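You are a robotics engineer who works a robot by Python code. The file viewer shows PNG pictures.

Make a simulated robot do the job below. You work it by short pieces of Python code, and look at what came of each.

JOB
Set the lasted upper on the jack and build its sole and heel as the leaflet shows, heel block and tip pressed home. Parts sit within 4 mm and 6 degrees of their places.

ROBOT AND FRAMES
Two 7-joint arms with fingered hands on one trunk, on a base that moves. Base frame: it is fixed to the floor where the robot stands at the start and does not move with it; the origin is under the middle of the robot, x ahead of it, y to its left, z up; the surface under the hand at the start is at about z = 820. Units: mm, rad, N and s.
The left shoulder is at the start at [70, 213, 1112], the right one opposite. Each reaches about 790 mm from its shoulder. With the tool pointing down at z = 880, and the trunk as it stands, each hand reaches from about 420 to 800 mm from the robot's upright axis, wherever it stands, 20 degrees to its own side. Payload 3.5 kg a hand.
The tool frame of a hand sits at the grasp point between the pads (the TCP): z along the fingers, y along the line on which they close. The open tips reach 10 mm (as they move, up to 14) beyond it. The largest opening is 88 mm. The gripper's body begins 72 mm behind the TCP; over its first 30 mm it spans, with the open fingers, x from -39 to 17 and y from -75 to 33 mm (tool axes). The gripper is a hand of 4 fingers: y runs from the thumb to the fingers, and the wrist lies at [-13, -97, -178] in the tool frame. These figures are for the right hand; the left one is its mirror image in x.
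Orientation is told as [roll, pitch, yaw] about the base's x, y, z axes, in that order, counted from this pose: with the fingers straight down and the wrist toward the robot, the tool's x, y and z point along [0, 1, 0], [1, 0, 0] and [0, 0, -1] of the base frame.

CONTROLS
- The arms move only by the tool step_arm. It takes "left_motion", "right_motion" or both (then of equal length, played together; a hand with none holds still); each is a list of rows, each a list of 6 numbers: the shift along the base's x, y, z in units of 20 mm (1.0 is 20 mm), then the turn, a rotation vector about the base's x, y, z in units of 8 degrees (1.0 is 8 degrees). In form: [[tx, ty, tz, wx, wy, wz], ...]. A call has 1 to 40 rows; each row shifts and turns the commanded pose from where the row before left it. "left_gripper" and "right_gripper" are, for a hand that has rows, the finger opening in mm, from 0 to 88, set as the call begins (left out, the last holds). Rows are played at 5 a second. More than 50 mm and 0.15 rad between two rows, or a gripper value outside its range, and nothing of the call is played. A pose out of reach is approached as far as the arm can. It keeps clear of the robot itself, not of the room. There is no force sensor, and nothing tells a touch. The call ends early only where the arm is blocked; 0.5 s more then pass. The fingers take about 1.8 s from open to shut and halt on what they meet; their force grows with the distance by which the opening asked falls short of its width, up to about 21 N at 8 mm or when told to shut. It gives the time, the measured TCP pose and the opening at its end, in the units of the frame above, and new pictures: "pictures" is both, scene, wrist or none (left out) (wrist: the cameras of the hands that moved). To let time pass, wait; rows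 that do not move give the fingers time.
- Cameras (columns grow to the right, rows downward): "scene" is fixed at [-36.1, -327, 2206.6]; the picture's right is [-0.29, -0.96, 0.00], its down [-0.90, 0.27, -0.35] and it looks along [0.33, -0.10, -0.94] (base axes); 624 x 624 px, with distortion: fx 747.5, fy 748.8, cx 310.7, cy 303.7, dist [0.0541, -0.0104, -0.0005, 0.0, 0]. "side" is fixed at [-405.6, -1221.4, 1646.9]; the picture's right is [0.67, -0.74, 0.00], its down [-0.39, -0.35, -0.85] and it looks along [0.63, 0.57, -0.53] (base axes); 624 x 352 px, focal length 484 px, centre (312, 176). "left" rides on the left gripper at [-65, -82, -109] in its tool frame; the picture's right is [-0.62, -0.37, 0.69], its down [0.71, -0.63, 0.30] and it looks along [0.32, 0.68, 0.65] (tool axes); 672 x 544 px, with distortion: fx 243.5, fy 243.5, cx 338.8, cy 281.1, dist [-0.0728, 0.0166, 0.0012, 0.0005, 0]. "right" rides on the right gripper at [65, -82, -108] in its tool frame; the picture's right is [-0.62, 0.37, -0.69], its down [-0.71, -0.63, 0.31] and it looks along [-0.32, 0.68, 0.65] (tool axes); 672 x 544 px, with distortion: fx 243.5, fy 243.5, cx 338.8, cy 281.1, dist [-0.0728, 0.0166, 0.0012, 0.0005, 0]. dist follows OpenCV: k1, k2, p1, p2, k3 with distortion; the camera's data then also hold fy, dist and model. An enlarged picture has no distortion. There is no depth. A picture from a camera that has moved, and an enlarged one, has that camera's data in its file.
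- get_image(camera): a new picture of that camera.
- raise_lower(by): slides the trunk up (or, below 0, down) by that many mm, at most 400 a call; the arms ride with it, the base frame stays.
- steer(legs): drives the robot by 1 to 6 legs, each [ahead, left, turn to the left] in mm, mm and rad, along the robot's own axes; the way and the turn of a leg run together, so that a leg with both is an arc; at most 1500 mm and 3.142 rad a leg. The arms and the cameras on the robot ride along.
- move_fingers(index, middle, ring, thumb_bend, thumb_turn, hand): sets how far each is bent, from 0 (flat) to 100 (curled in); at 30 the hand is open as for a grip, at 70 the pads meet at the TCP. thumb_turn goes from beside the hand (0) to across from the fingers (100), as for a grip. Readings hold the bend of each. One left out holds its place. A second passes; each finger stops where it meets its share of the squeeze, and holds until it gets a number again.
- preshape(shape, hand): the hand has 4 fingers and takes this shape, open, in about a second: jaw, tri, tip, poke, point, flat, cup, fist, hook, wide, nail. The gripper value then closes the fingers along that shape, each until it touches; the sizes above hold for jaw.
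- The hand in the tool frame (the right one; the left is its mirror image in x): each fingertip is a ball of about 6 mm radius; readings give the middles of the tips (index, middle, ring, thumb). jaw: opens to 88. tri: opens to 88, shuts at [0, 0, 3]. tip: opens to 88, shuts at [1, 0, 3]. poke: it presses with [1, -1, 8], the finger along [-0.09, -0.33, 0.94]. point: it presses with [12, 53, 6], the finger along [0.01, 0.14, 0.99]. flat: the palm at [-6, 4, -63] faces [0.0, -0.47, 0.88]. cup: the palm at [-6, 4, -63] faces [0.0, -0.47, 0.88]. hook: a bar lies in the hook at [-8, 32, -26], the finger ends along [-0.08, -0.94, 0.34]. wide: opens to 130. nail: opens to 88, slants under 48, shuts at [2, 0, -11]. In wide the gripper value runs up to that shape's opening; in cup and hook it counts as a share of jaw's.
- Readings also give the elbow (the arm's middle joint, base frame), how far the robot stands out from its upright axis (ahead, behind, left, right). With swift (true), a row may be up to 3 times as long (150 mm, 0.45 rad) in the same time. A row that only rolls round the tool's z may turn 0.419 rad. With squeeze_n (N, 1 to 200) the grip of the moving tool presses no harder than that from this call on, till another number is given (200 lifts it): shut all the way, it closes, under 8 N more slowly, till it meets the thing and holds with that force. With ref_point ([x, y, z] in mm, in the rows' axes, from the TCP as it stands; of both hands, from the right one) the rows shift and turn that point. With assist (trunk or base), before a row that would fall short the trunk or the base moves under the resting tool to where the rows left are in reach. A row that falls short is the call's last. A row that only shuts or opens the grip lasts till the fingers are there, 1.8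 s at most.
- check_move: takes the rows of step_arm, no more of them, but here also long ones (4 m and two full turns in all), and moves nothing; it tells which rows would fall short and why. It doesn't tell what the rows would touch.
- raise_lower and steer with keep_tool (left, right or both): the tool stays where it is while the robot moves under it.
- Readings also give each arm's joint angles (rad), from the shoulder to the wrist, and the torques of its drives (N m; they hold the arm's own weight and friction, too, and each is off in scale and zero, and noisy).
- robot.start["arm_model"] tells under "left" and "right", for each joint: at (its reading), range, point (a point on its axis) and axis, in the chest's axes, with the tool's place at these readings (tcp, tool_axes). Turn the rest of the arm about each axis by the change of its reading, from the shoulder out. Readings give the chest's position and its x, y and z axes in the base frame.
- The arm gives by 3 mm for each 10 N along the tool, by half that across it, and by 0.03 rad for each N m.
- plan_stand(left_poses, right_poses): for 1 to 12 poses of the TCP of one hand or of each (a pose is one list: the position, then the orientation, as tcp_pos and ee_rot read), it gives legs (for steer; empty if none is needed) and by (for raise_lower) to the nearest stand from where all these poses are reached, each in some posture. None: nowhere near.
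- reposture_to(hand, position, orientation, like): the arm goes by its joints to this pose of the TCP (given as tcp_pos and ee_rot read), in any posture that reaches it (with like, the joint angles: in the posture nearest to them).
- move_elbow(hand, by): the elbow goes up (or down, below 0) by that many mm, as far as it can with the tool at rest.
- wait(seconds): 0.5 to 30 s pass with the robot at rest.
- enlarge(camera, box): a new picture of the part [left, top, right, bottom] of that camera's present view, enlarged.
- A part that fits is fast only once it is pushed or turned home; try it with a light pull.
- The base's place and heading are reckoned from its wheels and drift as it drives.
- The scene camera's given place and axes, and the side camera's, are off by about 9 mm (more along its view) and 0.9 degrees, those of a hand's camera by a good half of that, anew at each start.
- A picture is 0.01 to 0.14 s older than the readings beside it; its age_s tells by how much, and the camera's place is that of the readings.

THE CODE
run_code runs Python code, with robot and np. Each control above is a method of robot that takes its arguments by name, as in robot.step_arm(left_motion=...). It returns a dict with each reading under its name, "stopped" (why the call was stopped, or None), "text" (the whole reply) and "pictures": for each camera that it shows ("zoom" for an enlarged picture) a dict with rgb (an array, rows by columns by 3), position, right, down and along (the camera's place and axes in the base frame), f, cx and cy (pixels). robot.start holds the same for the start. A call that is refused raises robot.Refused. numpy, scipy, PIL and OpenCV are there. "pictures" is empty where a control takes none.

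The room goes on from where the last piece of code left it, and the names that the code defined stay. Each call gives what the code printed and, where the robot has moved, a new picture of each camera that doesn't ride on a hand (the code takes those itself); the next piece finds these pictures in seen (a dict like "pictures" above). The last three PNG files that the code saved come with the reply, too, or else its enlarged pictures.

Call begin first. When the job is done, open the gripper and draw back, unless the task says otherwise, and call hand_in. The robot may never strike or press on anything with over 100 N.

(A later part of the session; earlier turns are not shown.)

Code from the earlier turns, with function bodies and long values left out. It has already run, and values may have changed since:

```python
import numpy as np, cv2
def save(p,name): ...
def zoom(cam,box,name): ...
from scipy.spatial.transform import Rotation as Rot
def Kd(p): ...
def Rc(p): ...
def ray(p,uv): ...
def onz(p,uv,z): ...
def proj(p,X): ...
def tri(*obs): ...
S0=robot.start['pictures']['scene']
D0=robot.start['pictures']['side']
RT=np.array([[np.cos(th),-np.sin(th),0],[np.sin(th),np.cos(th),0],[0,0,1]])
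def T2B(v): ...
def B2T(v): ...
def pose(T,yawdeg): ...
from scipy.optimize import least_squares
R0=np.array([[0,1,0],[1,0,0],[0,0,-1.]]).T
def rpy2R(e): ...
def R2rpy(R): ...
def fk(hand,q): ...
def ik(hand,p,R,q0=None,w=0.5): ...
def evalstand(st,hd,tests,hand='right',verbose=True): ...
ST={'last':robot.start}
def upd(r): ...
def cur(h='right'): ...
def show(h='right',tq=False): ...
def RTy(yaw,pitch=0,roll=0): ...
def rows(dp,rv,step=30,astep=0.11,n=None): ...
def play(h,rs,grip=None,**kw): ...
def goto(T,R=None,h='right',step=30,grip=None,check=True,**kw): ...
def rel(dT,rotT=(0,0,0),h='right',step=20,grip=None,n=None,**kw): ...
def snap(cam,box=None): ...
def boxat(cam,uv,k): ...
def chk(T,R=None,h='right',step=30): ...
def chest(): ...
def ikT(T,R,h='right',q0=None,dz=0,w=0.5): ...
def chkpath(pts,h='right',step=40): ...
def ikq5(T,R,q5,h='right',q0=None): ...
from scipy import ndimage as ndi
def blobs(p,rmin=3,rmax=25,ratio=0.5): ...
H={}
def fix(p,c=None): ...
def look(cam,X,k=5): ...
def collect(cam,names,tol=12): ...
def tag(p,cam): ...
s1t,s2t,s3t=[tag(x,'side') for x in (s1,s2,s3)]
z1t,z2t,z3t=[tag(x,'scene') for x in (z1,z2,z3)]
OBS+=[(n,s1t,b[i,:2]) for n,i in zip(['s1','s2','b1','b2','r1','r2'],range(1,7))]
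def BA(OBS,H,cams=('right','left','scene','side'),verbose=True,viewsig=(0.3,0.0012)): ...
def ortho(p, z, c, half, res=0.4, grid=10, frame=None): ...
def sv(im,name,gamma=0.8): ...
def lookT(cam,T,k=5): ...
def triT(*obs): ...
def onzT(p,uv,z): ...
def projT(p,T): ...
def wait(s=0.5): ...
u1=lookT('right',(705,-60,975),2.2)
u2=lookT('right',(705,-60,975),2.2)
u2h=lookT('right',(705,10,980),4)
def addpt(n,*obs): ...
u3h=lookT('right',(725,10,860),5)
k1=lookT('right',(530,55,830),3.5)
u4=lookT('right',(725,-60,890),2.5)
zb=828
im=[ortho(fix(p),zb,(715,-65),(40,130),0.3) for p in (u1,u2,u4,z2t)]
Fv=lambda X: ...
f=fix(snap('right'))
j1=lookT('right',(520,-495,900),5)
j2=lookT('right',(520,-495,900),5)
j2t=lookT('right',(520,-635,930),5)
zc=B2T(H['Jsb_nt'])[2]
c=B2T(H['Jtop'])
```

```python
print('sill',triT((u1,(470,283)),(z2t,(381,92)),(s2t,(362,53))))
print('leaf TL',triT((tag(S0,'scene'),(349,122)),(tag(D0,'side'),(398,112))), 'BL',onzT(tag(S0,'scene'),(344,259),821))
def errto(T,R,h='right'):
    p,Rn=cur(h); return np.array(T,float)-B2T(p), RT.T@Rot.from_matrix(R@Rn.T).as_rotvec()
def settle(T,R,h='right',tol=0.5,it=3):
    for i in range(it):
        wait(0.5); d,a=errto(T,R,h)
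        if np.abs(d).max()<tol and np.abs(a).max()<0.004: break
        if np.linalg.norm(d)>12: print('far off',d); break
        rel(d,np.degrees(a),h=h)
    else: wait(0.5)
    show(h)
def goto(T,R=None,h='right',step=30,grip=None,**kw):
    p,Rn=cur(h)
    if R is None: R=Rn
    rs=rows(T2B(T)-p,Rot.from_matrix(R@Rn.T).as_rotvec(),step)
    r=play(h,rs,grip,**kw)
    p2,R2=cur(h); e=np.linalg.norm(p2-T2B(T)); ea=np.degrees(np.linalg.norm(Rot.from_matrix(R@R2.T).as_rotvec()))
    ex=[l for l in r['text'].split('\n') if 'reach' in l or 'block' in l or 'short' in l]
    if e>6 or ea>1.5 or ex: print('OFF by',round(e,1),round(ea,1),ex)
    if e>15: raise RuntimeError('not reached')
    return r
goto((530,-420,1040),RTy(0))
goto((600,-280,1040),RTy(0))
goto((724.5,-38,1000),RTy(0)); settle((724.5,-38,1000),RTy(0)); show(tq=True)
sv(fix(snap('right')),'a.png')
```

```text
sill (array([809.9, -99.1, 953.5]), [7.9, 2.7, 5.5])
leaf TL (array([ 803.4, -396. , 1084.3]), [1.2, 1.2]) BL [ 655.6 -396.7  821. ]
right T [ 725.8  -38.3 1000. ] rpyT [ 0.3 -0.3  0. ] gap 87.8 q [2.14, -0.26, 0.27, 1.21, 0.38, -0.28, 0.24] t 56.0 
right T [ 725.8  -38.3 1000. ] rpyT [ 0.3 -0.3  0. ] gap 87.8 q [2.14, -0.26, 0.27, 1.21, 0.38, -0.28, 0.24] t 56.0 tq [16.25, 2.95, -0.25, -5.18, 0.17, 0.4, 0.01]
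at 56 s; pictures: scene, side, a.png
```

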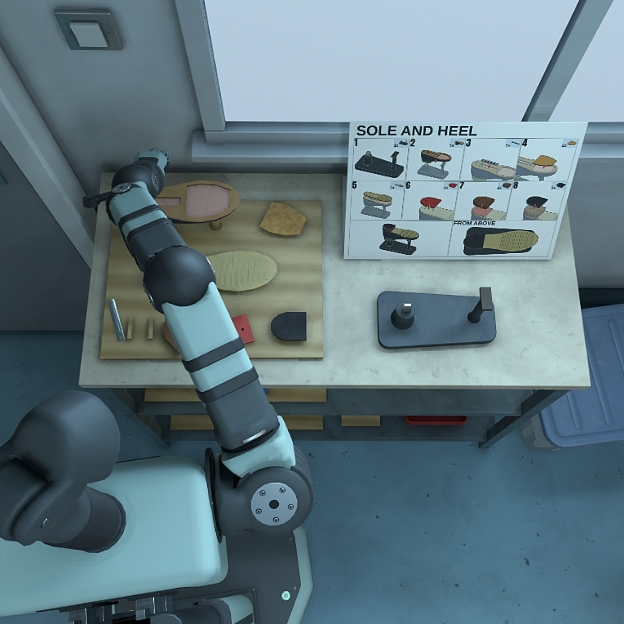

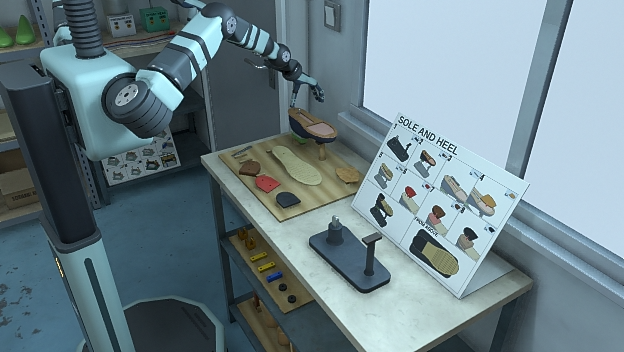

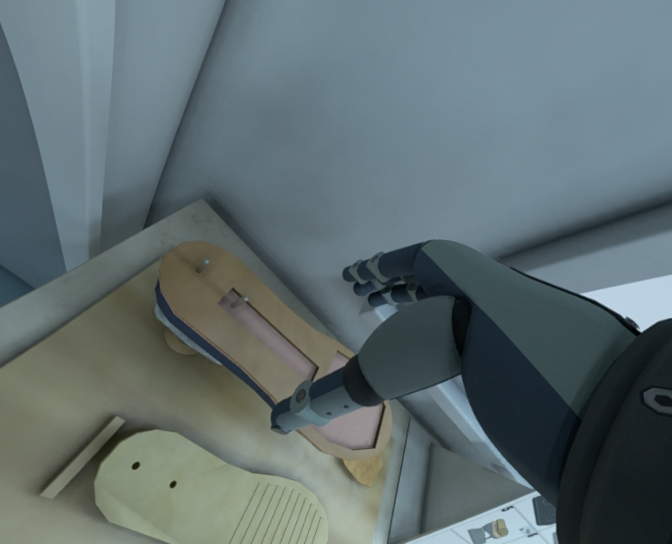

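```python
def st(h='right'):
    p,R=cur(h); return B2T(p),Rot.from_matrix(RT.T@R@R0.T).as_euler('xyz',degrees=True)
def pinpos():
    z=lookT('right',B2T(H['Up1']),6); u=projT(z,B2T(H['Up1']))[0]
    g=z['rgb'][...,2].astype(float); g=cv2.GaussianBlur(g,(0,0),2)
    x0,y0=int(u[0])-25,int(u[1])-25; w=g[y0:y0+50,x0:x0+50]; w=np.maximum(w-(w.max()*0.5+np.median(w)*0.5),0)
    cy,cx=ndi.center_of_mass(w); return z,np.array([cx+x0,cy+y0])
z0,uv=pinpos(); print(onzT(z0,uv,957.2))
for d in [(-1,0,0)]*3+[(1,0,0)]*3+[(0,1,0)]*3+[(0,-1,0)]*3+[(0,0,-1)]*3+[(0,0,1)]*3:
    rel(d); a=st(); wait(0.5); b=st()
    z,uv=pinpos(); 
    # true motion estimate: use the first camera pose
    zz=dict(z); zz['raw']=z0['raw']
    print(d,a[0],b[0],b[1],'pin',onzT(z,uv,957.2)[:2],'apparent',onzT(zz,uv,957.2)[:2], B2T(chest()[0]))
sv(z,'a.png')
```

```text
[725.1  37.  957.2]
(-1, 0, 0) [723.6 -37.1 997.7] [723.7 -37.1 997.9] [ 0.3 -0.3  0. ] pin [725.   37.5] apparent [725.9  36.6] [  64.5  -70.9 1201.5]
(-1, 0, 0) [722.1 -38.2 997.1] [722.1 -38.1 997.2] [ 0.3 -0.3  0. ] pin [723.8  37.9] apparent [727.1  36.3] [  64.5  -70.9 1201.5]
(-1, 0, 0) [721.9 -36.1 997.7] [721.9 -36.  997.7] [ 0.3 -0.3  0. ] pin [724.9  37. ] apparent [728.4  36.3] [  64.5  -71.  1201.5]
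(1, 0, 0) [721.8 -37.1 998.3] [721.8 -36.9 998.3] [ 0.3 -0.3  0. ] pin [725.   36.8] apparent [727.2  36. ] [  64.5  -70.9 1201.5]
(1, 0, 0) [724.6 -36.7 998.1] [724.5 -36.7 997.9] [ 0.3 -0.3  0. ] pin [725.4  37.1] apparent [725.9  35.7] [  64.5  -70.9 1201.5]
(1, 0, 0) [724.5 -36.1 999.9] [724.3 -36.2 999.6] [ 0.3 -0.3  0. ] pin [725.3  37.8] apparent [724.6  36.4] [  64.5  -70.9 1201.5]
(0, 1, 0) [725.9 -36.5 998.3] [725.7 -36.5 998.2] [ 0.3 -0.3  0. ] pin [724.6  37.1] apparent [725.   35.2] [  64.5  -71.  1201.5]
(0, 1, 0) [724.6 -34.3 999.2] [724.7 -34.3 998.9] [ 0.3 -0.3  0. ] pin [726.   37.6] apparent [725.7  33.8] [  64.5  -71.  1201.5]
(0, 1, 0) [724.9 -34.  999.3] [724.8 -33.9 999.1] [ 0.3 -0.3  0. ] pin [725.9  37.7] apparent [725.4  33.5] [  64.5  -70.9 1201.5]
(0, -1, 0) [724.9 -34.5 999.2] [725.  -34.7 999.4] [ 0.3 -0.3  0. ] pin [725.9  37.7] apparent [725.   34.2] [  64.5  -70.9 1201.5]
(0, -1, 0) [723.7 -36.2 998.1] [723.6 -36.2 997.9] [ 0.3 -0.3  0. ] pin [725.8  36.8] apparent [725.4  35. ] [  64.5  -70.9 1201.5]
(0, -1, 0) [724.1 -37.6 997.2] [724.2 -37.6 997.3] [ 0.3 -0.3  0. ] pin [725.1  36.3] apparent [725.   36.7] [  64.5  -70.9 1201.5]
(0, 0, -1) [725.4 -38.  996.9] [725.4 -38.  996.8] [ 0.3 -0.3  0. ] pin [725.5  35.8] apparent [725.3  36.5] [  64.5  -70.9 1201.5]
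(0, 0, -1) [725.3 -38.5 997. ] [725.4 -38.6 997.1] [ 0.3 -0.3  0. ] pin [724.1  37. ] apparent [726.   37.8] [  64.5  -70.9 1201.5]
(0, 0, -1) [725.3 -36.9 996. ] [725.3 -36.9 996. ] [ 0.3 -0.3  0. ] pin [724.9  37.7] apparent [726.3  37.6] [  64.5  -70.9 1201.5]
(0, 0, 1) [723.7 -38.2 997. ] [723.7 -38.1 997. ] [ 0.3 -0.3  0. ] pin [723.2  36.9] apparent [726.5  37.2] [  64.5  -71.  1201.5]
(0, 0, 1) [723.8 -37.9 997.3] [723.8 -37.8 997.2] [ 0.3 -0.3  0. ] pin [723.2  36.9] apparent [726.3  36.9] [  64.5  -70.9 1201.5]
(0, 0, 1) [724.5 -38.3 998.3] [724.6 -38.2 998.6] [ 0.3 -0.3  0. ] pin [724.8  37.4] apparent [725.2  37.3] [  64.5  -70.9 1201.5]
at 75 s; pictures: scene, side, a.png
```

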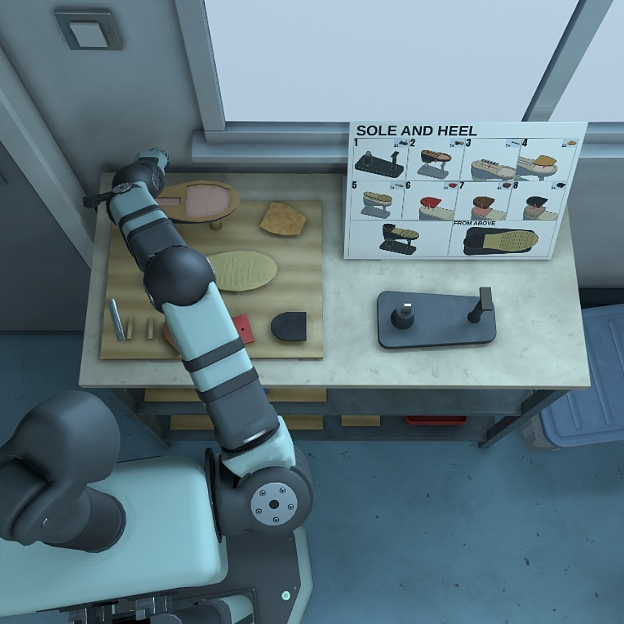

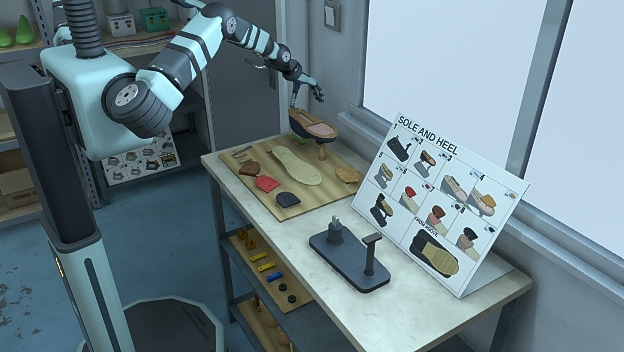

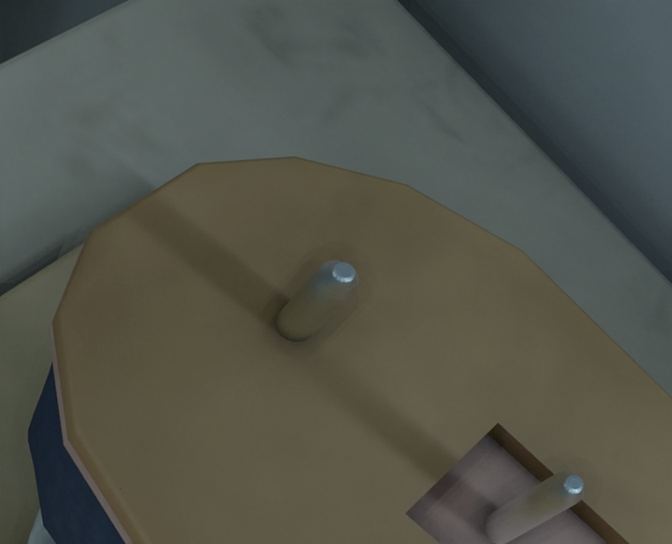

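```python
rel((0.3,0,-50),step=15); rel((0,0,-27),step=8); wait(); show(tq=True)
sv(fix(snap('right')),'a.png')
sv(lookT('side',(725,-40,930),5),'b.png')
```

```text
right T [723.8 -37.1 923.4] rpyT [ 0.3 -0.3  0. ] gap 87.8 q [1.96, -0.26, 0.27, 1.14, 0.41, -0.16, 0.22] t 78.0 tq [17.02, 1.68, 0.23, -5.02, 0.21, 0.38, 0.01]
at 78 s; pictures: scene, side, a.png, b.png
```

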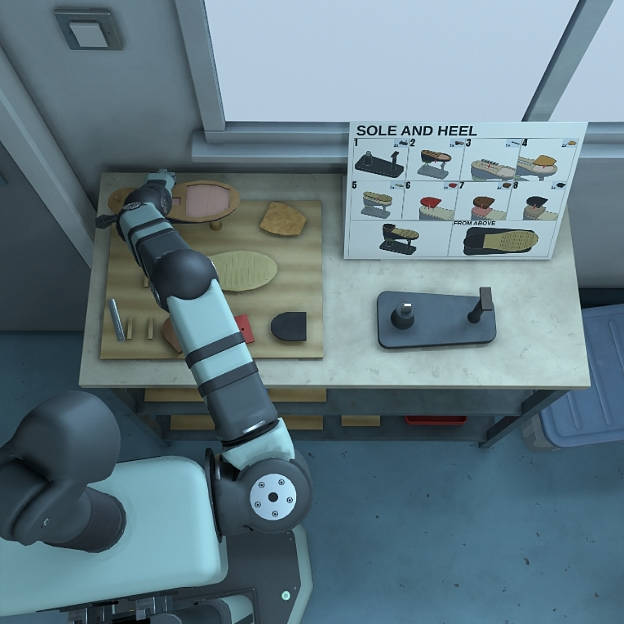

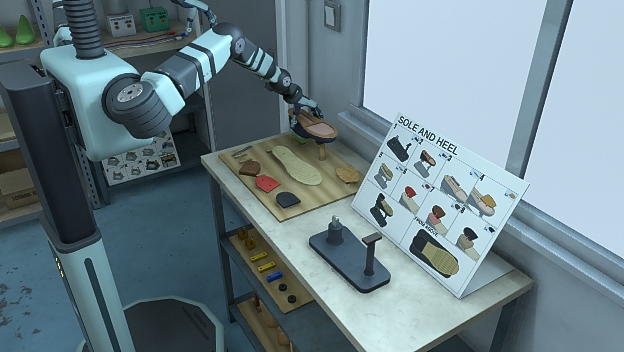

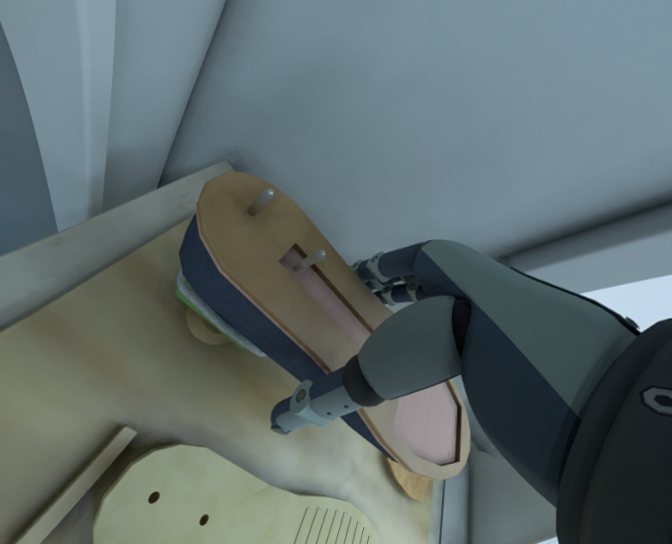

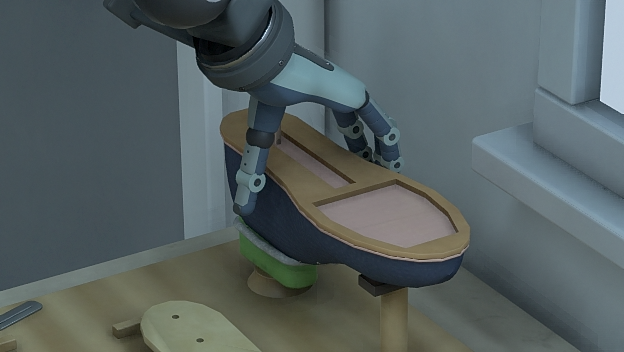

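```python
def grip(g,h='right',n=1,**kw):
    r=play(h,[[0,0,0,0,0,0]]*n,g,**kw); wait(0.5); r=ST['last']
    print('gap',r[h+'_finger_gap'],'tips',r[h+'_fingertips'],'bend',r[h+'_bend']); return r
rel((0,0,-1.5))
grip(0); show(tq=True)
g0=fix(snap('right')); 
def mark(p,pts,r=3,col=(255,255,0)):
    im=p['rgb'].copy()
    for u in projT(p,pts):
        if np.all(np.abs(u)<3000): cv2.circle(im,(int(round(u[0]*8)),int(round(u[1]*8))),r*8,col,1,cv2.LINE_AA,3)
    return im
UN=[n for n in H if n.startswith('U')]; UP=np.array([B2T(H[n]) for n in UN])
gh0=lookT('right',(725,15,945),4); sv(mark(gh0,UP),'a.png')
rel((0,0,8),step=3); wait(); show(tq=True); print(ST['last']['right_fingertips'])
gh1=lookT('right',(725,15,953),4); sv(mark(gh1,UP+[0,0,8]),'b.png')
sv(mark(lookT('side',(725,-40,930),5),UP+[0,0,8],2),'c.png')
```

```text
gap 47.9 tips [[4.2, 31.1, 2.7], [-8.8, 33.4, 2.8], [-23.6, 37.3, -0.1], [0.9, -30.5, 1.9]] bend [47.0, 44.0, 42.0, 54.0, 99.0]
right T [724.9 -38.  920.7] rpyT [ 0.3 -0.3  0.1] gap 47.9 q [1.95, -0.26, 0.27, 1.13, 0.41, -0.16, 0.22] t 80.7 tq [17.44, 2.61, -0.01, -4.2, 0.29, 0.31, 0.02]
right T [724.7 -37.  925.9] rpyT [ 0.3 -0.1  0. ] gap 47.4 q [1.97, -0.25, 0.27, 1.15, 0.41, -0.17, 0.22] t 82.3 tq [20.83, 2.4, 0.36, -7.35, 0.24, 1.11, 0.04]
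[[4.2, 31.1, 2.7], [-8.8, 33.4, 2.8], [-23.6, 37.3, -0.1], [0.9, -30.5, 1.9]]
at 82 s; pictures: scene, side, a.png, b.png, c.png
```

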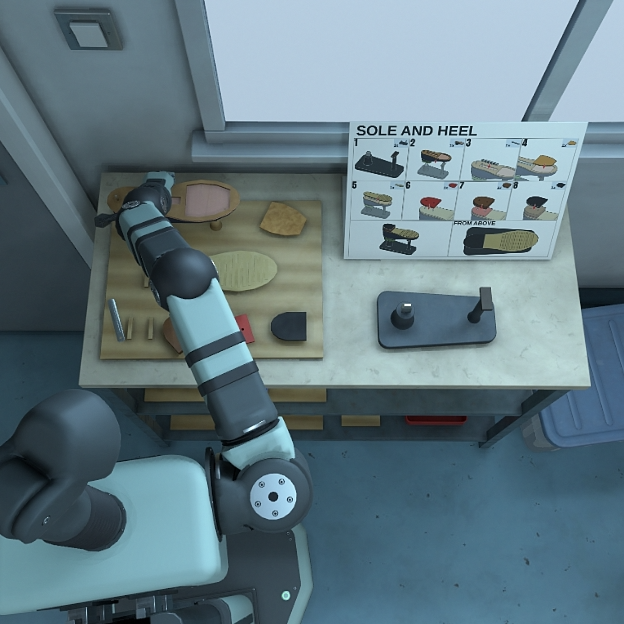

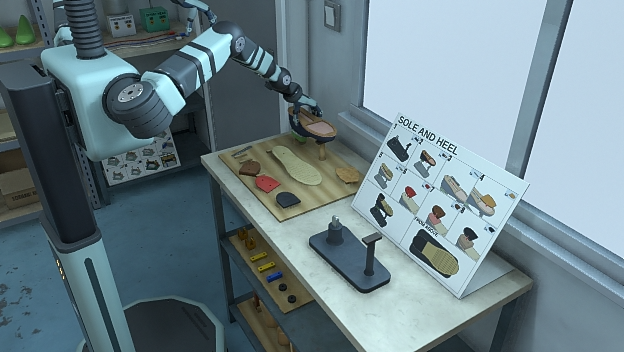

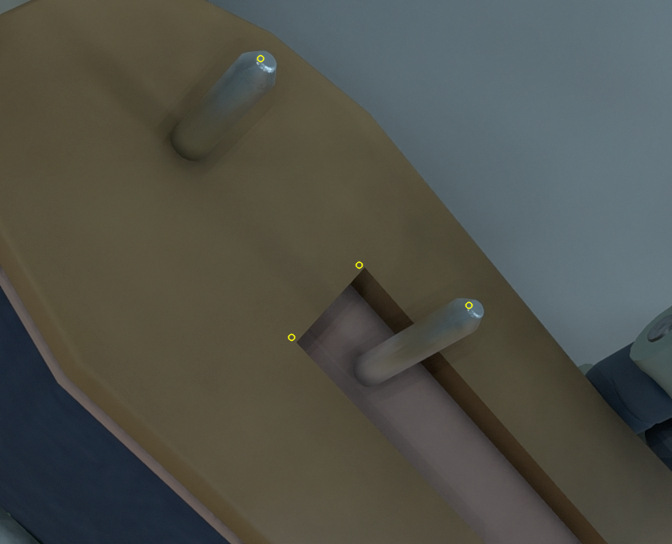

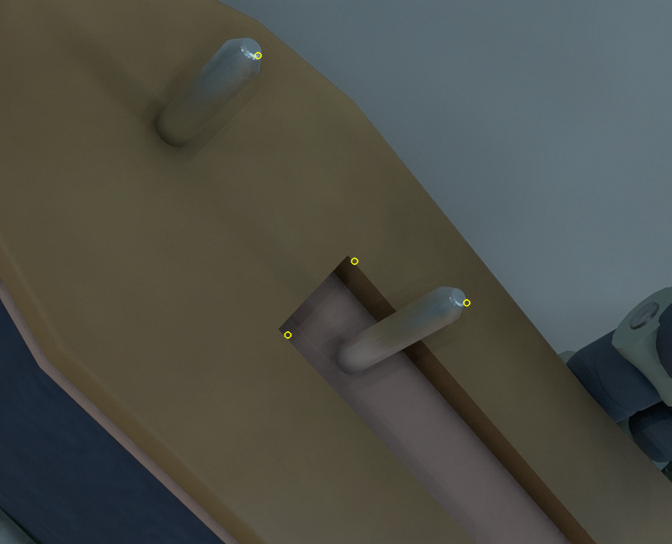

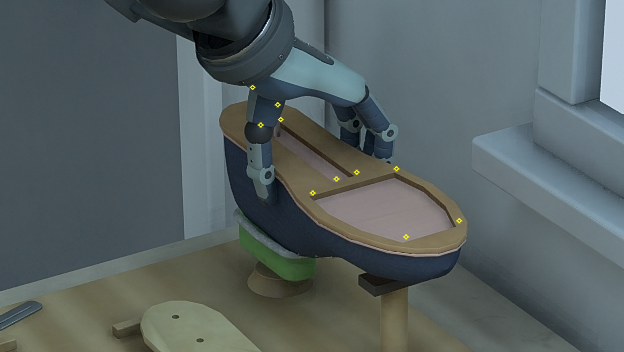

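```python
rel((0,0,20),step=5); wait(); show(tq=True)
a=lookT('side',(725,-40,900),6)
rel((0,0,30),step=6); wait(); show(tq=True); print(ST['last']['right_fingertips'])
b=lookT('side',(725,-40,900),6)
sv(np.vstack([a['rgb'],b['rgb']]),'a.png')
g1=fix(snap('right'))
sv(np.dstack([g0['rgb'][...,1],g1['rgb'][...,1],g1['rgb'][...,1]]),'b.png')
```

```text
right T [725.1 -36.1 947. ] rpyT [ 0.4 -0.1  0.1] gap 47.9 q [2.02, -0.25, 0.29, 1.17, 0.41, -0.2, 0.22] t 84.0 tq [20.53, 2.91, -0.05, -7.04, 0.33, 1.09, 0.01]
right T [725.1 -35.9 977.4] rpyT [ 0.4 -0.1  0.1] gap 47.9 q [2.09, -0.24, 0.3, 1.19, 0.42, -0.24, 0.22] t 86.0 tq [20.88, 2.75, 0.04, -7.38, 0.35, 1.09, 0.01]
[[4.2, 31.1, 2.7], [-8.8, 33.4, 2.8], [-23.6, 37.3, -0.1], [-0.1, -31.6, 2.0]]
at 86 s; pictures: scene, side, a.png, b.png
```

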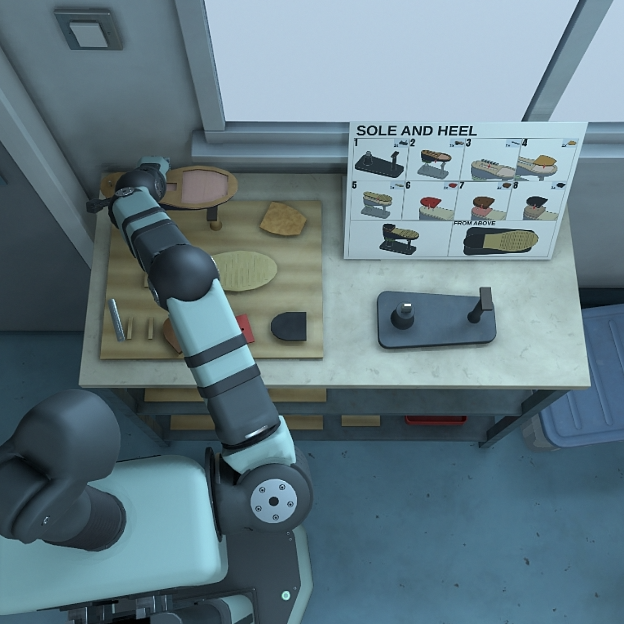

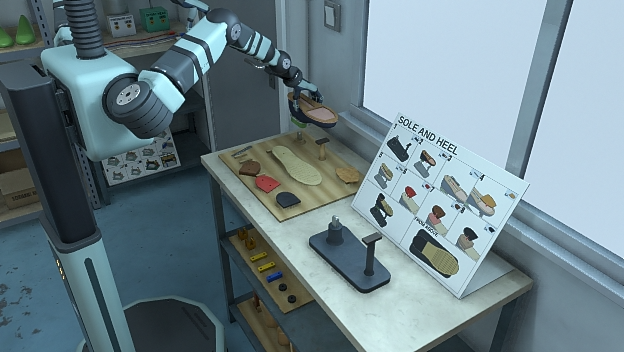

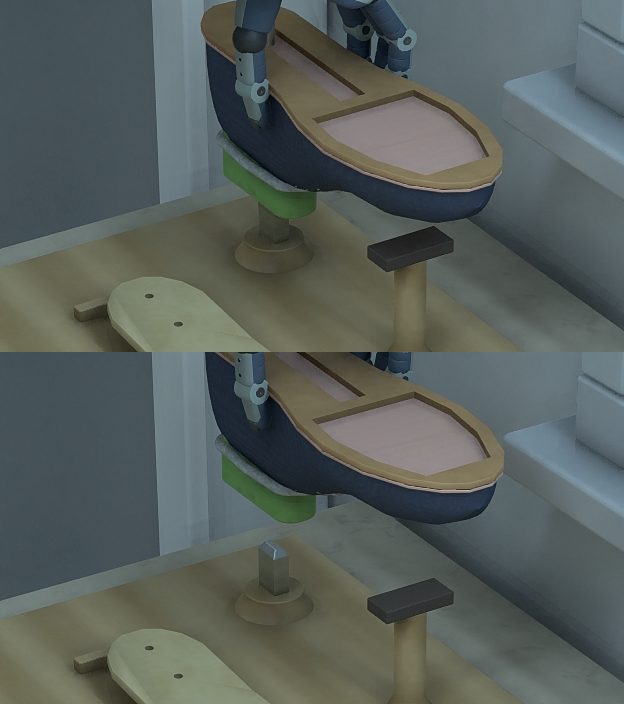

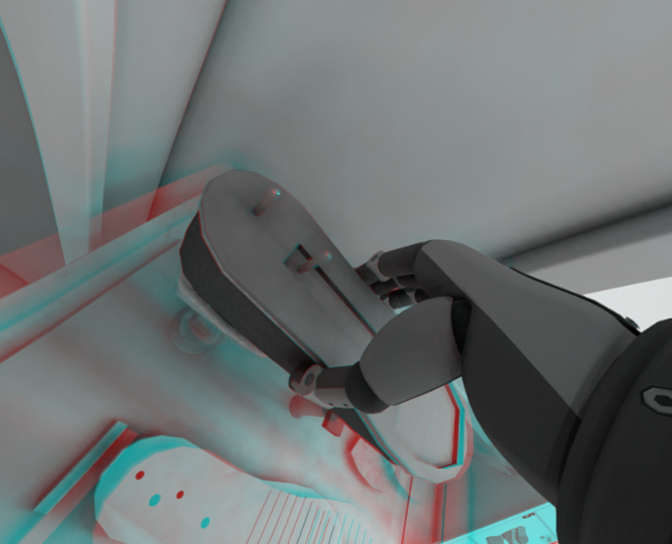

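```python
stand_peg=lookT('side',(725,5,860),6)
rel((0,0,20),step=8)
rel((-80,-60,30),step=15); rel((-110,-250,10),step=20); wait(); show(tq=True)
g2=fix(snap('right'))
sv(np.dstack([g1['rgb'][...,1],g2['rgb'][...,1],g2['rgb'][...,1]]),'a.png')
Tg0=np.array([724.7,-37.5,920.8]); off=st()[0]-Tg0
h1=lookT('right',np.array((725,15,945))+off,4); h2=lookT('right',np.array((728,-150,940))+off,4)
sv(np.hstack([mark(h1,UP+off),mark(h2,UP+off)]),'b.png')
h3=lookT('side',np.array((725,-60,930))+off,4.5); sv(mark(h3,UP+off,2),'c.png')
```

```text
right T [ 535.1 -348.4 1037.3] rpyT [ 0.2 -0.1 -0.1] gap 47.2 q [2.95, 0.51, -0.23, 2.32, 0.22, 0.16, -0.4] t 92.7 tq [9.59, -5.63, 3.23, -5.03, -0.69, 0.97, 0.01]
at 93 s; pictures: scene, side, a.png, b.png, c.png
```

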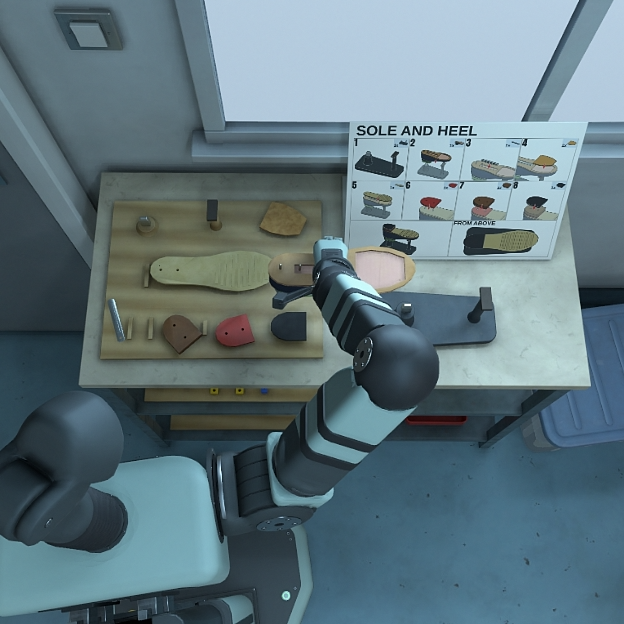

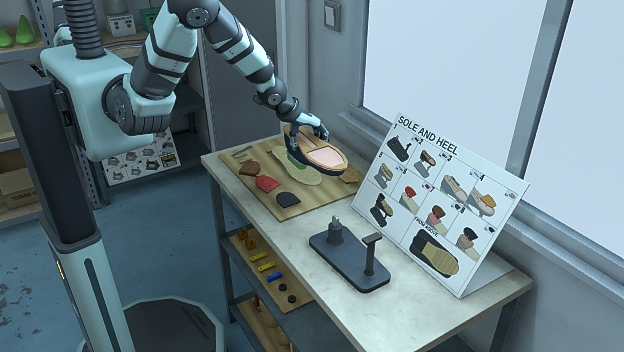

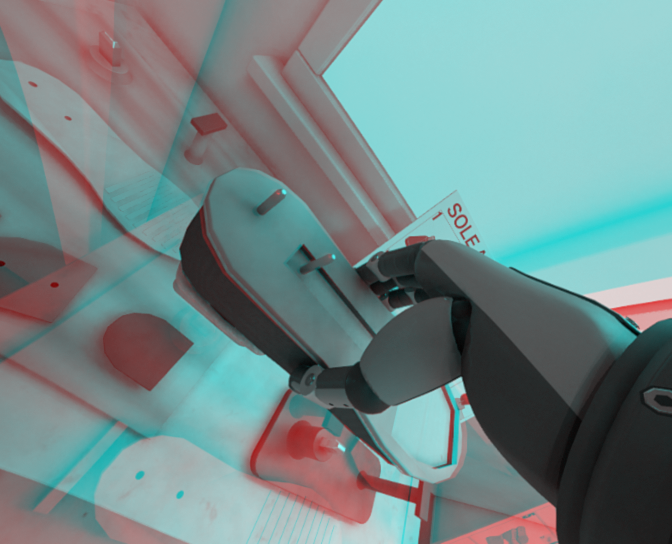

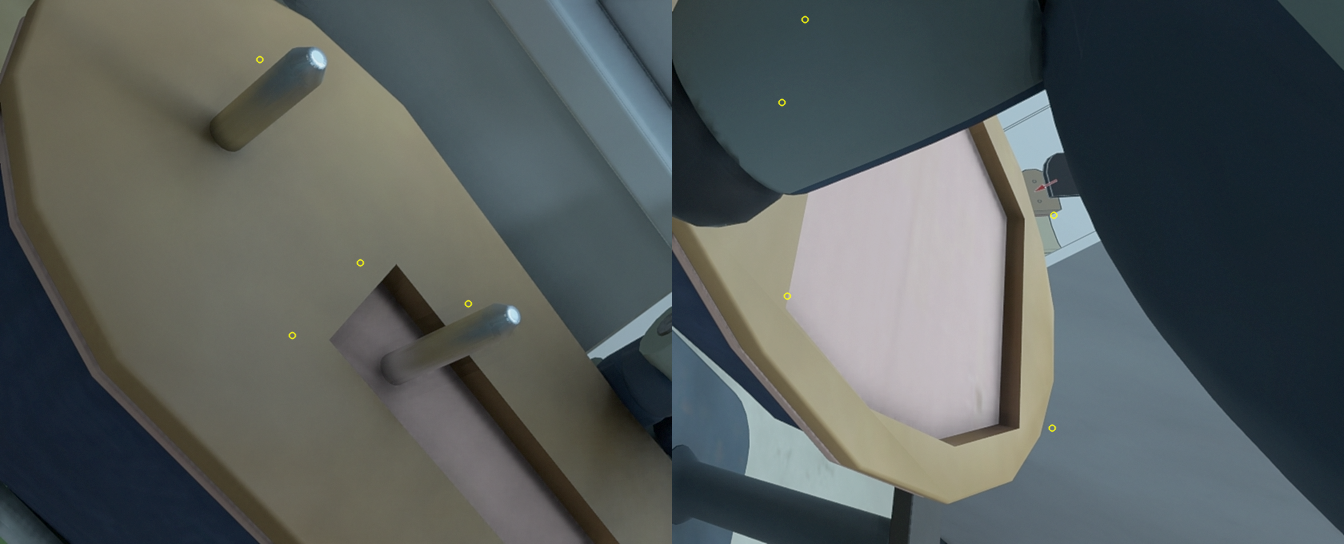

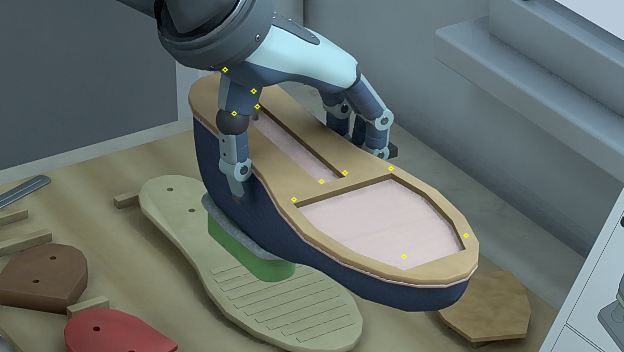

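```python
# shoe frame: origin on the top face at pin 2, axes as T when it sits true on the jack
O_U=np.array([725.15,4.7,940.0]); R_U=Rot.from_euler('z',0.35,degrees=True).as_matrix()
MU={n:R_U.T@(B2T(H[n])-O_U) for n in UN}
print(MU)
def fitpose(M,obs,t0,R0_=np.eye(3),prior=None):
    # obs: (name,pic,uv)
    rays=[]
    for n,p,uv in obs:
        o,v=ray(fix(p),uv); w=1. if p['cam'] in('left','right') else 0.3
        rays.append((M[n] if isinstance(n,str) else np.array(n,float),B2T(o),B2T(v),w))
    def f(x):
        R=Rot.from_rotvec(x[3:]).as_matrix()@R0_; out=[]
        for m,o,v,w in rays:
            d=R@m+x[:3]-o; out.append(w*(d-v*(d@v)))
        if prior is not None: out.append(np.r_[x[:3]-t0,np.degrees(x[3:])]*np.array(prior))
        return np.concatenate(out)
    s=least_squares(f,np.r_[t0,0,0,0.])
    R=Rot.from_rotvec(s.x[3:]).as_matrix()@R0_
    print('pose',s.x[:3],'rpy',Rot.from_matrix(R).as_euler('xyz',degrees=True).round(2).tolist(),'res',[round(float(np.linalg.norm(s.fun[3*i:3*i+3])/rays[i][3]),2) for i in range(len(rays))])
    return s.x[:3],R
ob=[('Up1',h1,(317,58)),('Up2',h1,(513,314)),('Usl_hf',h1,(396,264)),('Usl_hn',h1,(329,340)),('Urc_tf',h2,(353,218)),('Urc_tn',h2,(348,428))]
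t,R=fitpose(MU,ob,O_U+off)
ob2=ob+[('Urc_tn',h3,(405,269)),('Urc_tf',h3,(465,249)),('Urc_hn',h3,(295,204)),('Urc_hf',h3,(391,175)),('Usl_tf',h3,(347,177))]
t,R=fitpose(MU,ob2,O_U+off)
print('stand peg top',onzT(stand_peg,(271,192),871), 'socket mouth',t+R@[0,0,-96], st())
```

```text
{'Up1': array([ 0. , 32.9, 17.2]), 'Up2': array([ 0. ,  0. , 16.9]), 'Usl_hf': array([7.9, 9.5, 0.4]), 'Usl_hn': array([-8. ,  9.6,  0.3]), 'Usl_tf': array([  8. , -85.4,  -0.4]), 'Usl_tn': array([ -7.6, -85.3,  -1.2]), 'Urc_hf': array([ 32.7, -95.1,  -0.6]), 'Urc_hn': array([-31.9, -95.1,  -0.5]), 'Urc_tf': array([  24. , -179.4,    0.1]), 'Urc_tn': array([ -16., -179.,    0.])}
pose [ 535.  -308.8 1060.9] rpy [3.65, 0.11, 0.48] res [0.1, 0.16, 0.1, 0.11, 0.22, 0.23]
pose [ 535.2 -308.8 1060.7] rpy [3.61, 0.34, 0.44] res [0.08, 0.13, 0.16, 0.12, 0.32, 0.17, 0.26, 1.16, 0.37, 1.42, 0.61]
stand peg top [684.8 -19.5 871. ] socket mouth [ 534.6 -302.8  964.9] (array([ 535.1, -348.4, 1037.3]), array([ 0.2, -0.1, -0.1]))
at 93 s; pictures: none, as the robot has not moved
```

```python
sp=lookT('scene',(725,-60,860),4); sv(np.hstack([sp['rgb'][:352],stand_peg['rgb']]),'c.png')
def inhand(t,R,h='right'):
    p,Rn=cur(h); Rt=RT.T@Rn; return Rt.T@(t-B2T(p)),Rt.T@R
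def objpose(G,h='right'):
    p,Rn=cur(h); Rt=RT.T@Rn; return B2T(p)+Rt@G[0],Rt@G[1]
def tcp_for(G,t,R):
    Rt=R@G[1].T; return t-Rt@G[0],RT@Rt
G=inhand(t,R)
Tt,Rt_=tcp_for(G,np.array([522.0,-507.5,1050]),np.eye(3)); print(Tt)
goto(Tt,Rt_,step=20)
rel((0,0,-24),step=8); wait(); show(tq=True)
t,R=objpose(G); print(t,Rot.from_matrix(R).as_euler('xyz',degrees=True))
W=lambda M,t,R: np.array([R@m+t for m in (M.values() if isinstance(M,dict) else M)])
h1=lookT('right',t+R@[0,10,5],4); h2=lookT('right',t+R@[0,-155,0],4)
sv(np.hstack([mark(h1,W(MU,t,R)),mark(h2,W(MU,t,R))]),'a.png')
h3=lookT('side',t+[0,-60,-40],3.5); h4=lookT('side',(522,-507,920),6)
sv(np.vstack([mark(h3,W(MU,t,R),2),mark(h4,[t+R@[0,0,-98],(522,-507.5,915)],2)]),'b.png')
```

```text
[ 521.8 -548.5 1029.1]
right T [ 521.3 -548.7 1007.7] rpyT [-3.3 -0.5 -0.3] gap 47.3 q [2.65, 0.49, -0.99, 1.93, -0.62, -0.02, -0.71] t 97.5 tq [9.93, -9.11, -0.74, -5.04, -1.01, 0.88, 0.0]
[ 521.4 -507.8 1028.6] [0.1 0.  0.2]
at 98 s; pictures: scene, side, c.png, a.png, b.png
```

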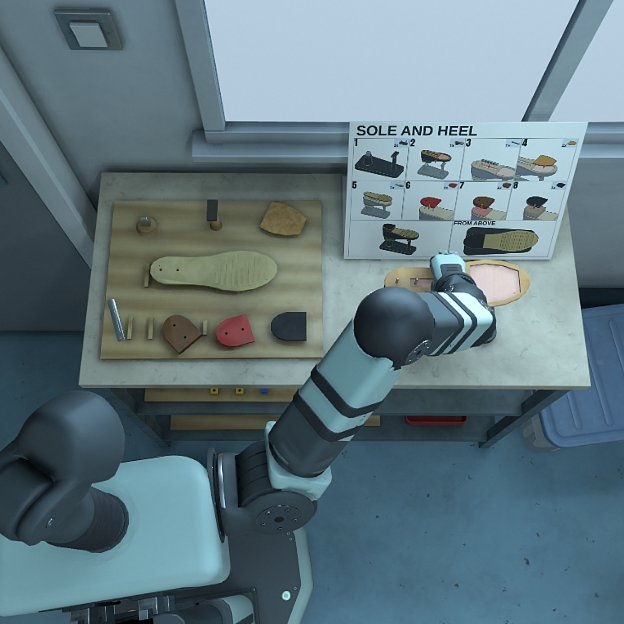

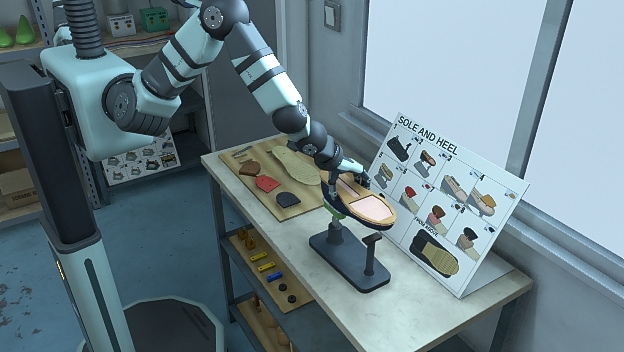

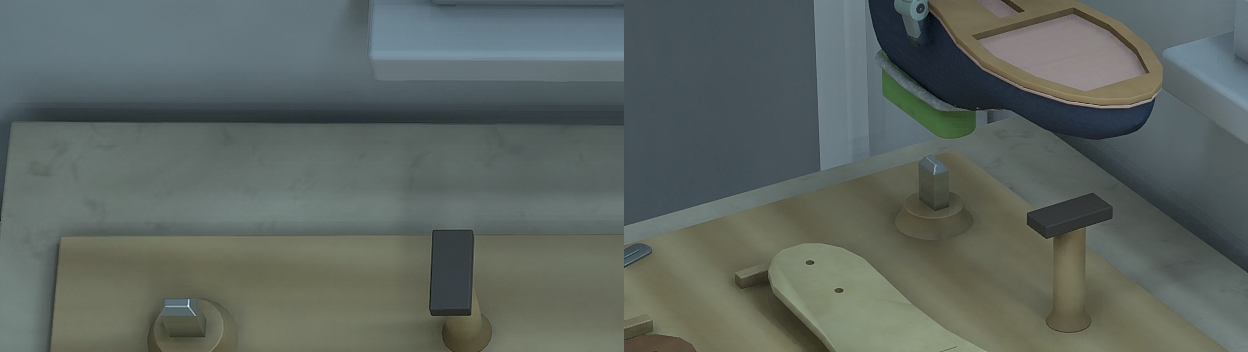

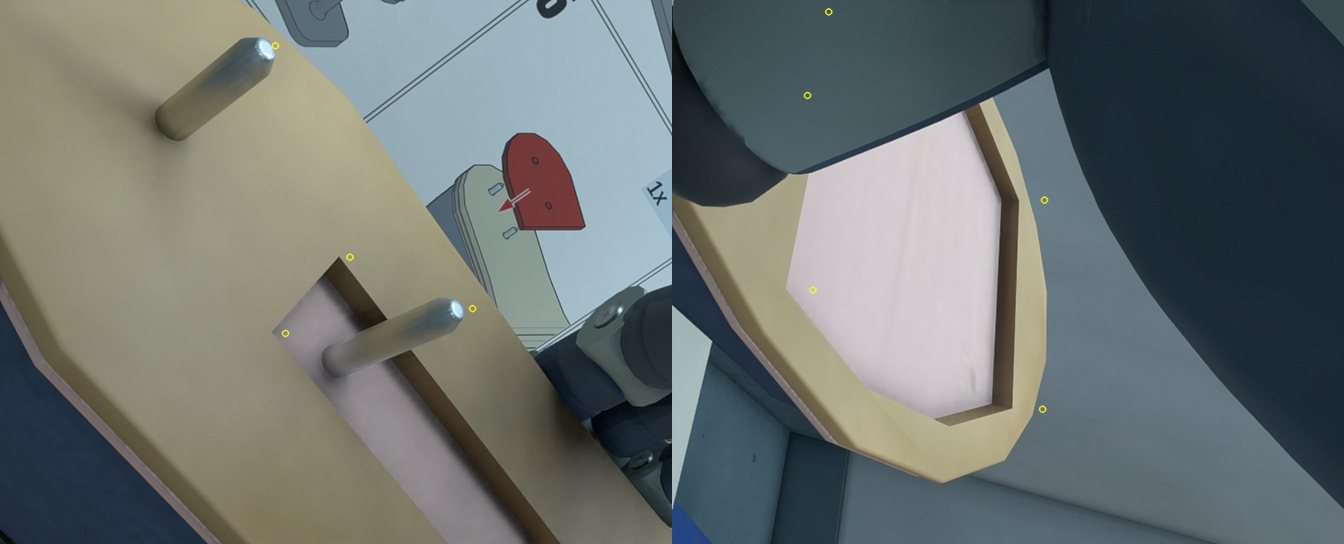

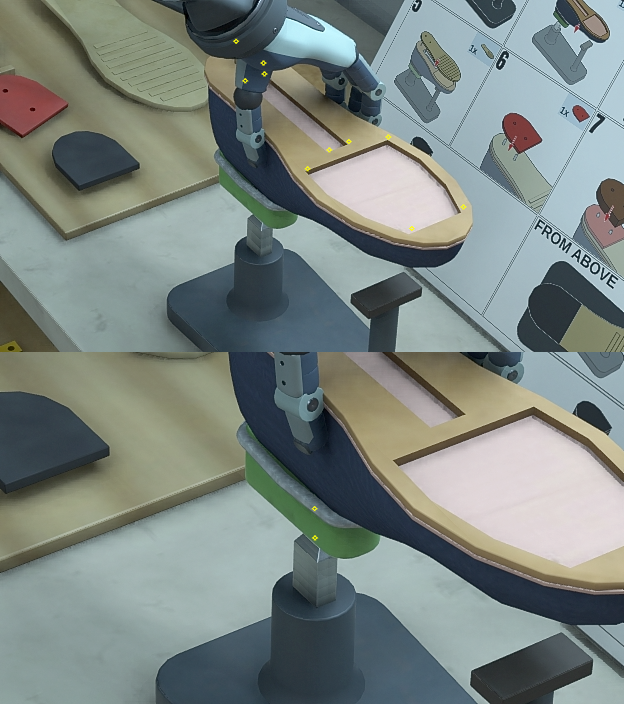

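```python
pg,r_=triT((sp,(178,302)),(stand_peg,(304,159))); print('peg',pg,r_,R_U.T@(pg-O_U))
print('rest',triT((sp,(433,230)),(stand_peg,(468,193))),triT((sp,(471,310)),(stand_peg,(425,227))))
ob=[('Up1',h1,(265,48)),('Up2',h1,(457,309)),('Usl_hf',h1,(339,256)),('Usl_hn',h1,(272,333)),('Urc_tf',h2,(347,201)),('Urc_tn',h2,(340,408))]
t,R=fitpose(MU,ob,t); print(t+R@[0,0,-98])
ob2=ob+[('Urc_tn',h3,(410,235)),('Urc_tf',h3,(460,213)),('Urc_hn',h3,(308,174)),('Urc_hf',h3,(387,141)),('Usl_tf',h3,(350,145))]
t,R=fitpose(MU,ob2,t); print(t+R@[0,0,-98])
```

```text
peg [722.9   4.5 871.7] [1.6, 1.6] [ -2.2  -0.2 -68.3]
rest (array([ 749.7, -125.2,  899.2]), [0.2, 0.2]) (array([ 706.8, -145.9,  899.7]), [0.9, 0.9])
pose [ 521.6 -507.1 1026.7] rpy [1.1, -0.18, -0.25] res [0.09, 0.17, 0.14, 0.18, 0.11, 0.12]
[ 521.9 -505.2  928.7]
pose [ 522.3 -507.3 1026.1] rpy [0.93, -0.27, -0.42] res [0.2, 0.13, 0.11, 0.26, 0.12, 0.24, 0.68, 0.59, 1.39, 0.31, 1.53]
[ 522.8 -505.7  928.1]
at 98 s; pictures: none, as the robot has not moved
```

```python
t=np.array([521.9,-507.2,1026.5]); R=Rot.from_euler('xyz',[1.1,-0.2,-0.3],degrees=True).as_matrix()
G=inhand(t,R)
Tt,Rt_=tcp_for(G,np.array([522.0,-507.5,1018]),Rot.from_euler('x',-0.2,degrees=True).as_matrix())
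d,a=errto(Tt,Rt_); print(d,np.degrees(a))
def wrench(tau,h='right'):
    q=np.array(ST['last'][h+'_joint angles']); J=np.zeros((6,7)); p0,Rr,_=fk(h,q)
    for i in range(7):
        dq=q.copy(); dq[i]+=1e-5; p1,R1,_=fk(h,dq); J[:3,i]=(p1-p0)/1e-5/1000; J[3:,i]=Rot.from_matrix(R1@Rr.T).as_rotvec()/1e-5
    w=1/np.array([.5,.5,.3,.3,.08,.08,.04])
    F=np.linalg.lstsq(J[:3].T*w[:,None],-np.array(tau)*w,rcond=None)[0]
    return RT.T@chest()[1]@F
def tq(h='right'): return np.array(ST['last'][h+'_joint torques'])
rel(d,np.degrees(a),step=4); rel((0,0,-1)); t0=tq(); z0=st()[0][2]; print(st())
for i in range(5):
    rel((0,0,-3),step=1.5); F=wrench(tq()-t0); print(i,st()[0],'exp',round(z0-3*(i+1),1),'F',F)
    if F[2]>5: break
sv(lookT('side',(522,-530,920),5),'a.png')
```

```text
[ 0.3 -0.7 -7.6] [-1.3  0.2  0.3]
(array([ 521.7, -548.5,  996.7]), array([-4.5, -0.3,  0.1]))
0 [ 522.9 -549.6  993.7] exp 993.7 F [-1.   0.4  1.6]
1 [ 522.9 -547.8  992. ] exp 990.7 F [-1.   0.4  1.8]
2 [ 522.  -548.5  989.1] exp 987.7 F [-1.1  0.4  2.1]
3 [ 521.2 -547.8  986.4] exp 984.7 F [-0.7 -0.2  1.8]
4 [ 521.  -548.1  983. ] exp 981.7 F [-1.8 -0.2  4.1]
at 103 s; pictures: scene, side, a.png
```

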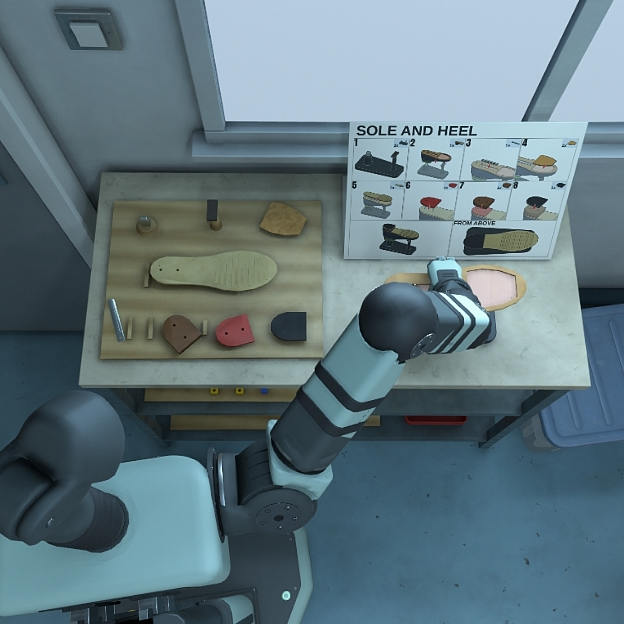

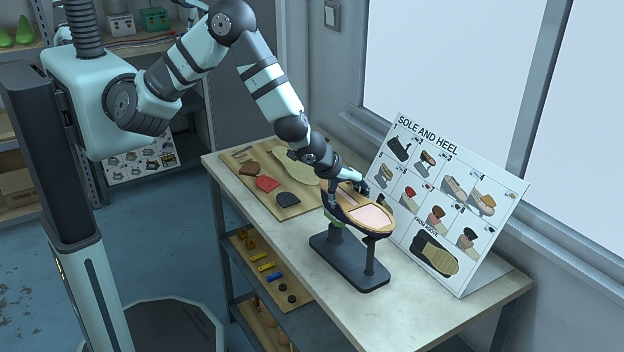

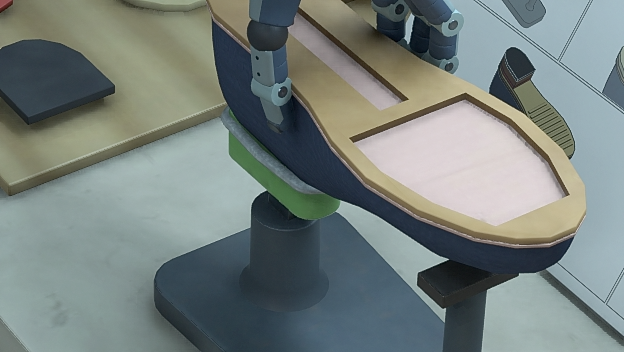

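```python
for i in range(5,13):
    rel((0,0,-3),step=1.5); F=wrench(tq()-t0); print(i,st()[0],'exp',round(z0-3*(i+1),1),'F',F)
    if F[2]>13: break
t,R=objpose(G); print(t)
sv(mark(lookT('side',(522,-560,930),4),W(MU,np.array([522,-507.5,984.5]),np.eye(3)),2),'a.png')
```

```text
5 [ 521.  -548.3  980.2] exp 978.7 F [-0.8  0.1  2.3]
6 [ 521.3 -548.6  977.2] exp 975.7 F [-0.6 -0.2  1.7]
7 [ 522.2 -548.5  973.7] exp 972.7 F [ 0.6 -0.8 -0.1]
8 [ 522.1 -548.3  970. ] exp 969.7 F [ 0.9 -0.6 -0.5]
9 [ 522.1 -547.2  967.8] exp 966.7 F [-0.2 -0.7  0.6]
10 [ 521.2 -547.5  965.2] exp 963.7 F [ 1.8 -2.  -1.1]
11 [ 521.7 -548.5  964.6] exp 960.7 F [-1.1 -2.  10.9]
12 [ 521.6 -548.3  964.2] exp 957.7 F [-0.3 -3.  14.7]
[ 522.  -506.3  981.9]
at 109 s; pictures: scene, side, a.png
```

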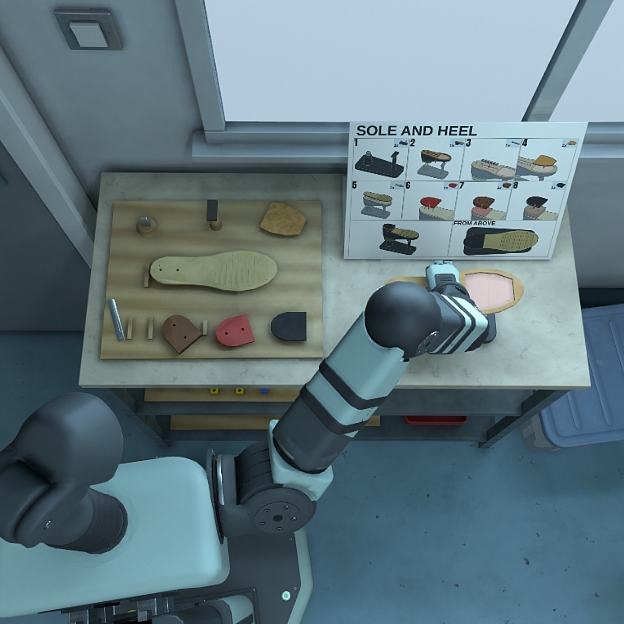

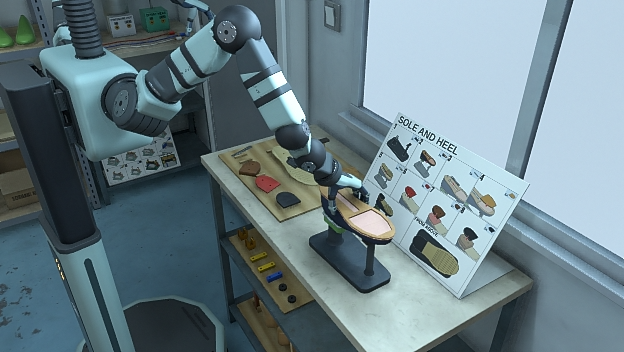

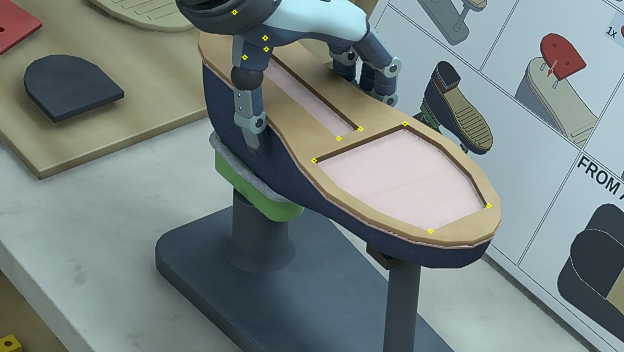

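```python
rel((0,0,3)); grip(88); rel((0,0,70),step=15)
O_J=np.array([522,-507.5,984.5]); 
goto((515,-545,1050),RTy(0)); wait(); show()
v1=lookT('right',O_J+[0,10,5],4); sv(mark(v1,W(MU,O_J,np.eye(3))),'a.png')
goto((500,-680,1060),RTy(0)); wait(); show()
v2=lookT('right',O_J+[0,-125,0],2.5); sv(mark(v2,W(MU,O_J,np.eye(3))),'b.png')
v3=lookT('right',O_J+[0,10,5],4); sv(mark(v3,W(MU,O_J,np.eye(3))),'c.png')
```

```text
gap 83.6 tips [[4.6, 49.9, 1.8], [-8.9, 48.0, 3.4], [-23.3, 50.1, 0.4], [0.1, -49.9, 0.9]] bend [30.0, 30.0, 30.0, 34.0, 98.0]
right T [ 515.  -545.8 1050. ] rpyT [ 0.3  0.2 -0.2] gap 83.6 q [2.73, 0.43, -1.07, 1.9, -0.69, -0.18, -0.63] t 118.8 
right T [ 500.5 -681.5 1058.2] rpyT [ 0.1  0.1 -0.1] gap 83.6 q [2.73, 0.78, -1.2, 1.32, -0.84, -0.47, -0.56] t 120.8
at 121 s; pictures: scene, side, a.png, b.png, c.png
```

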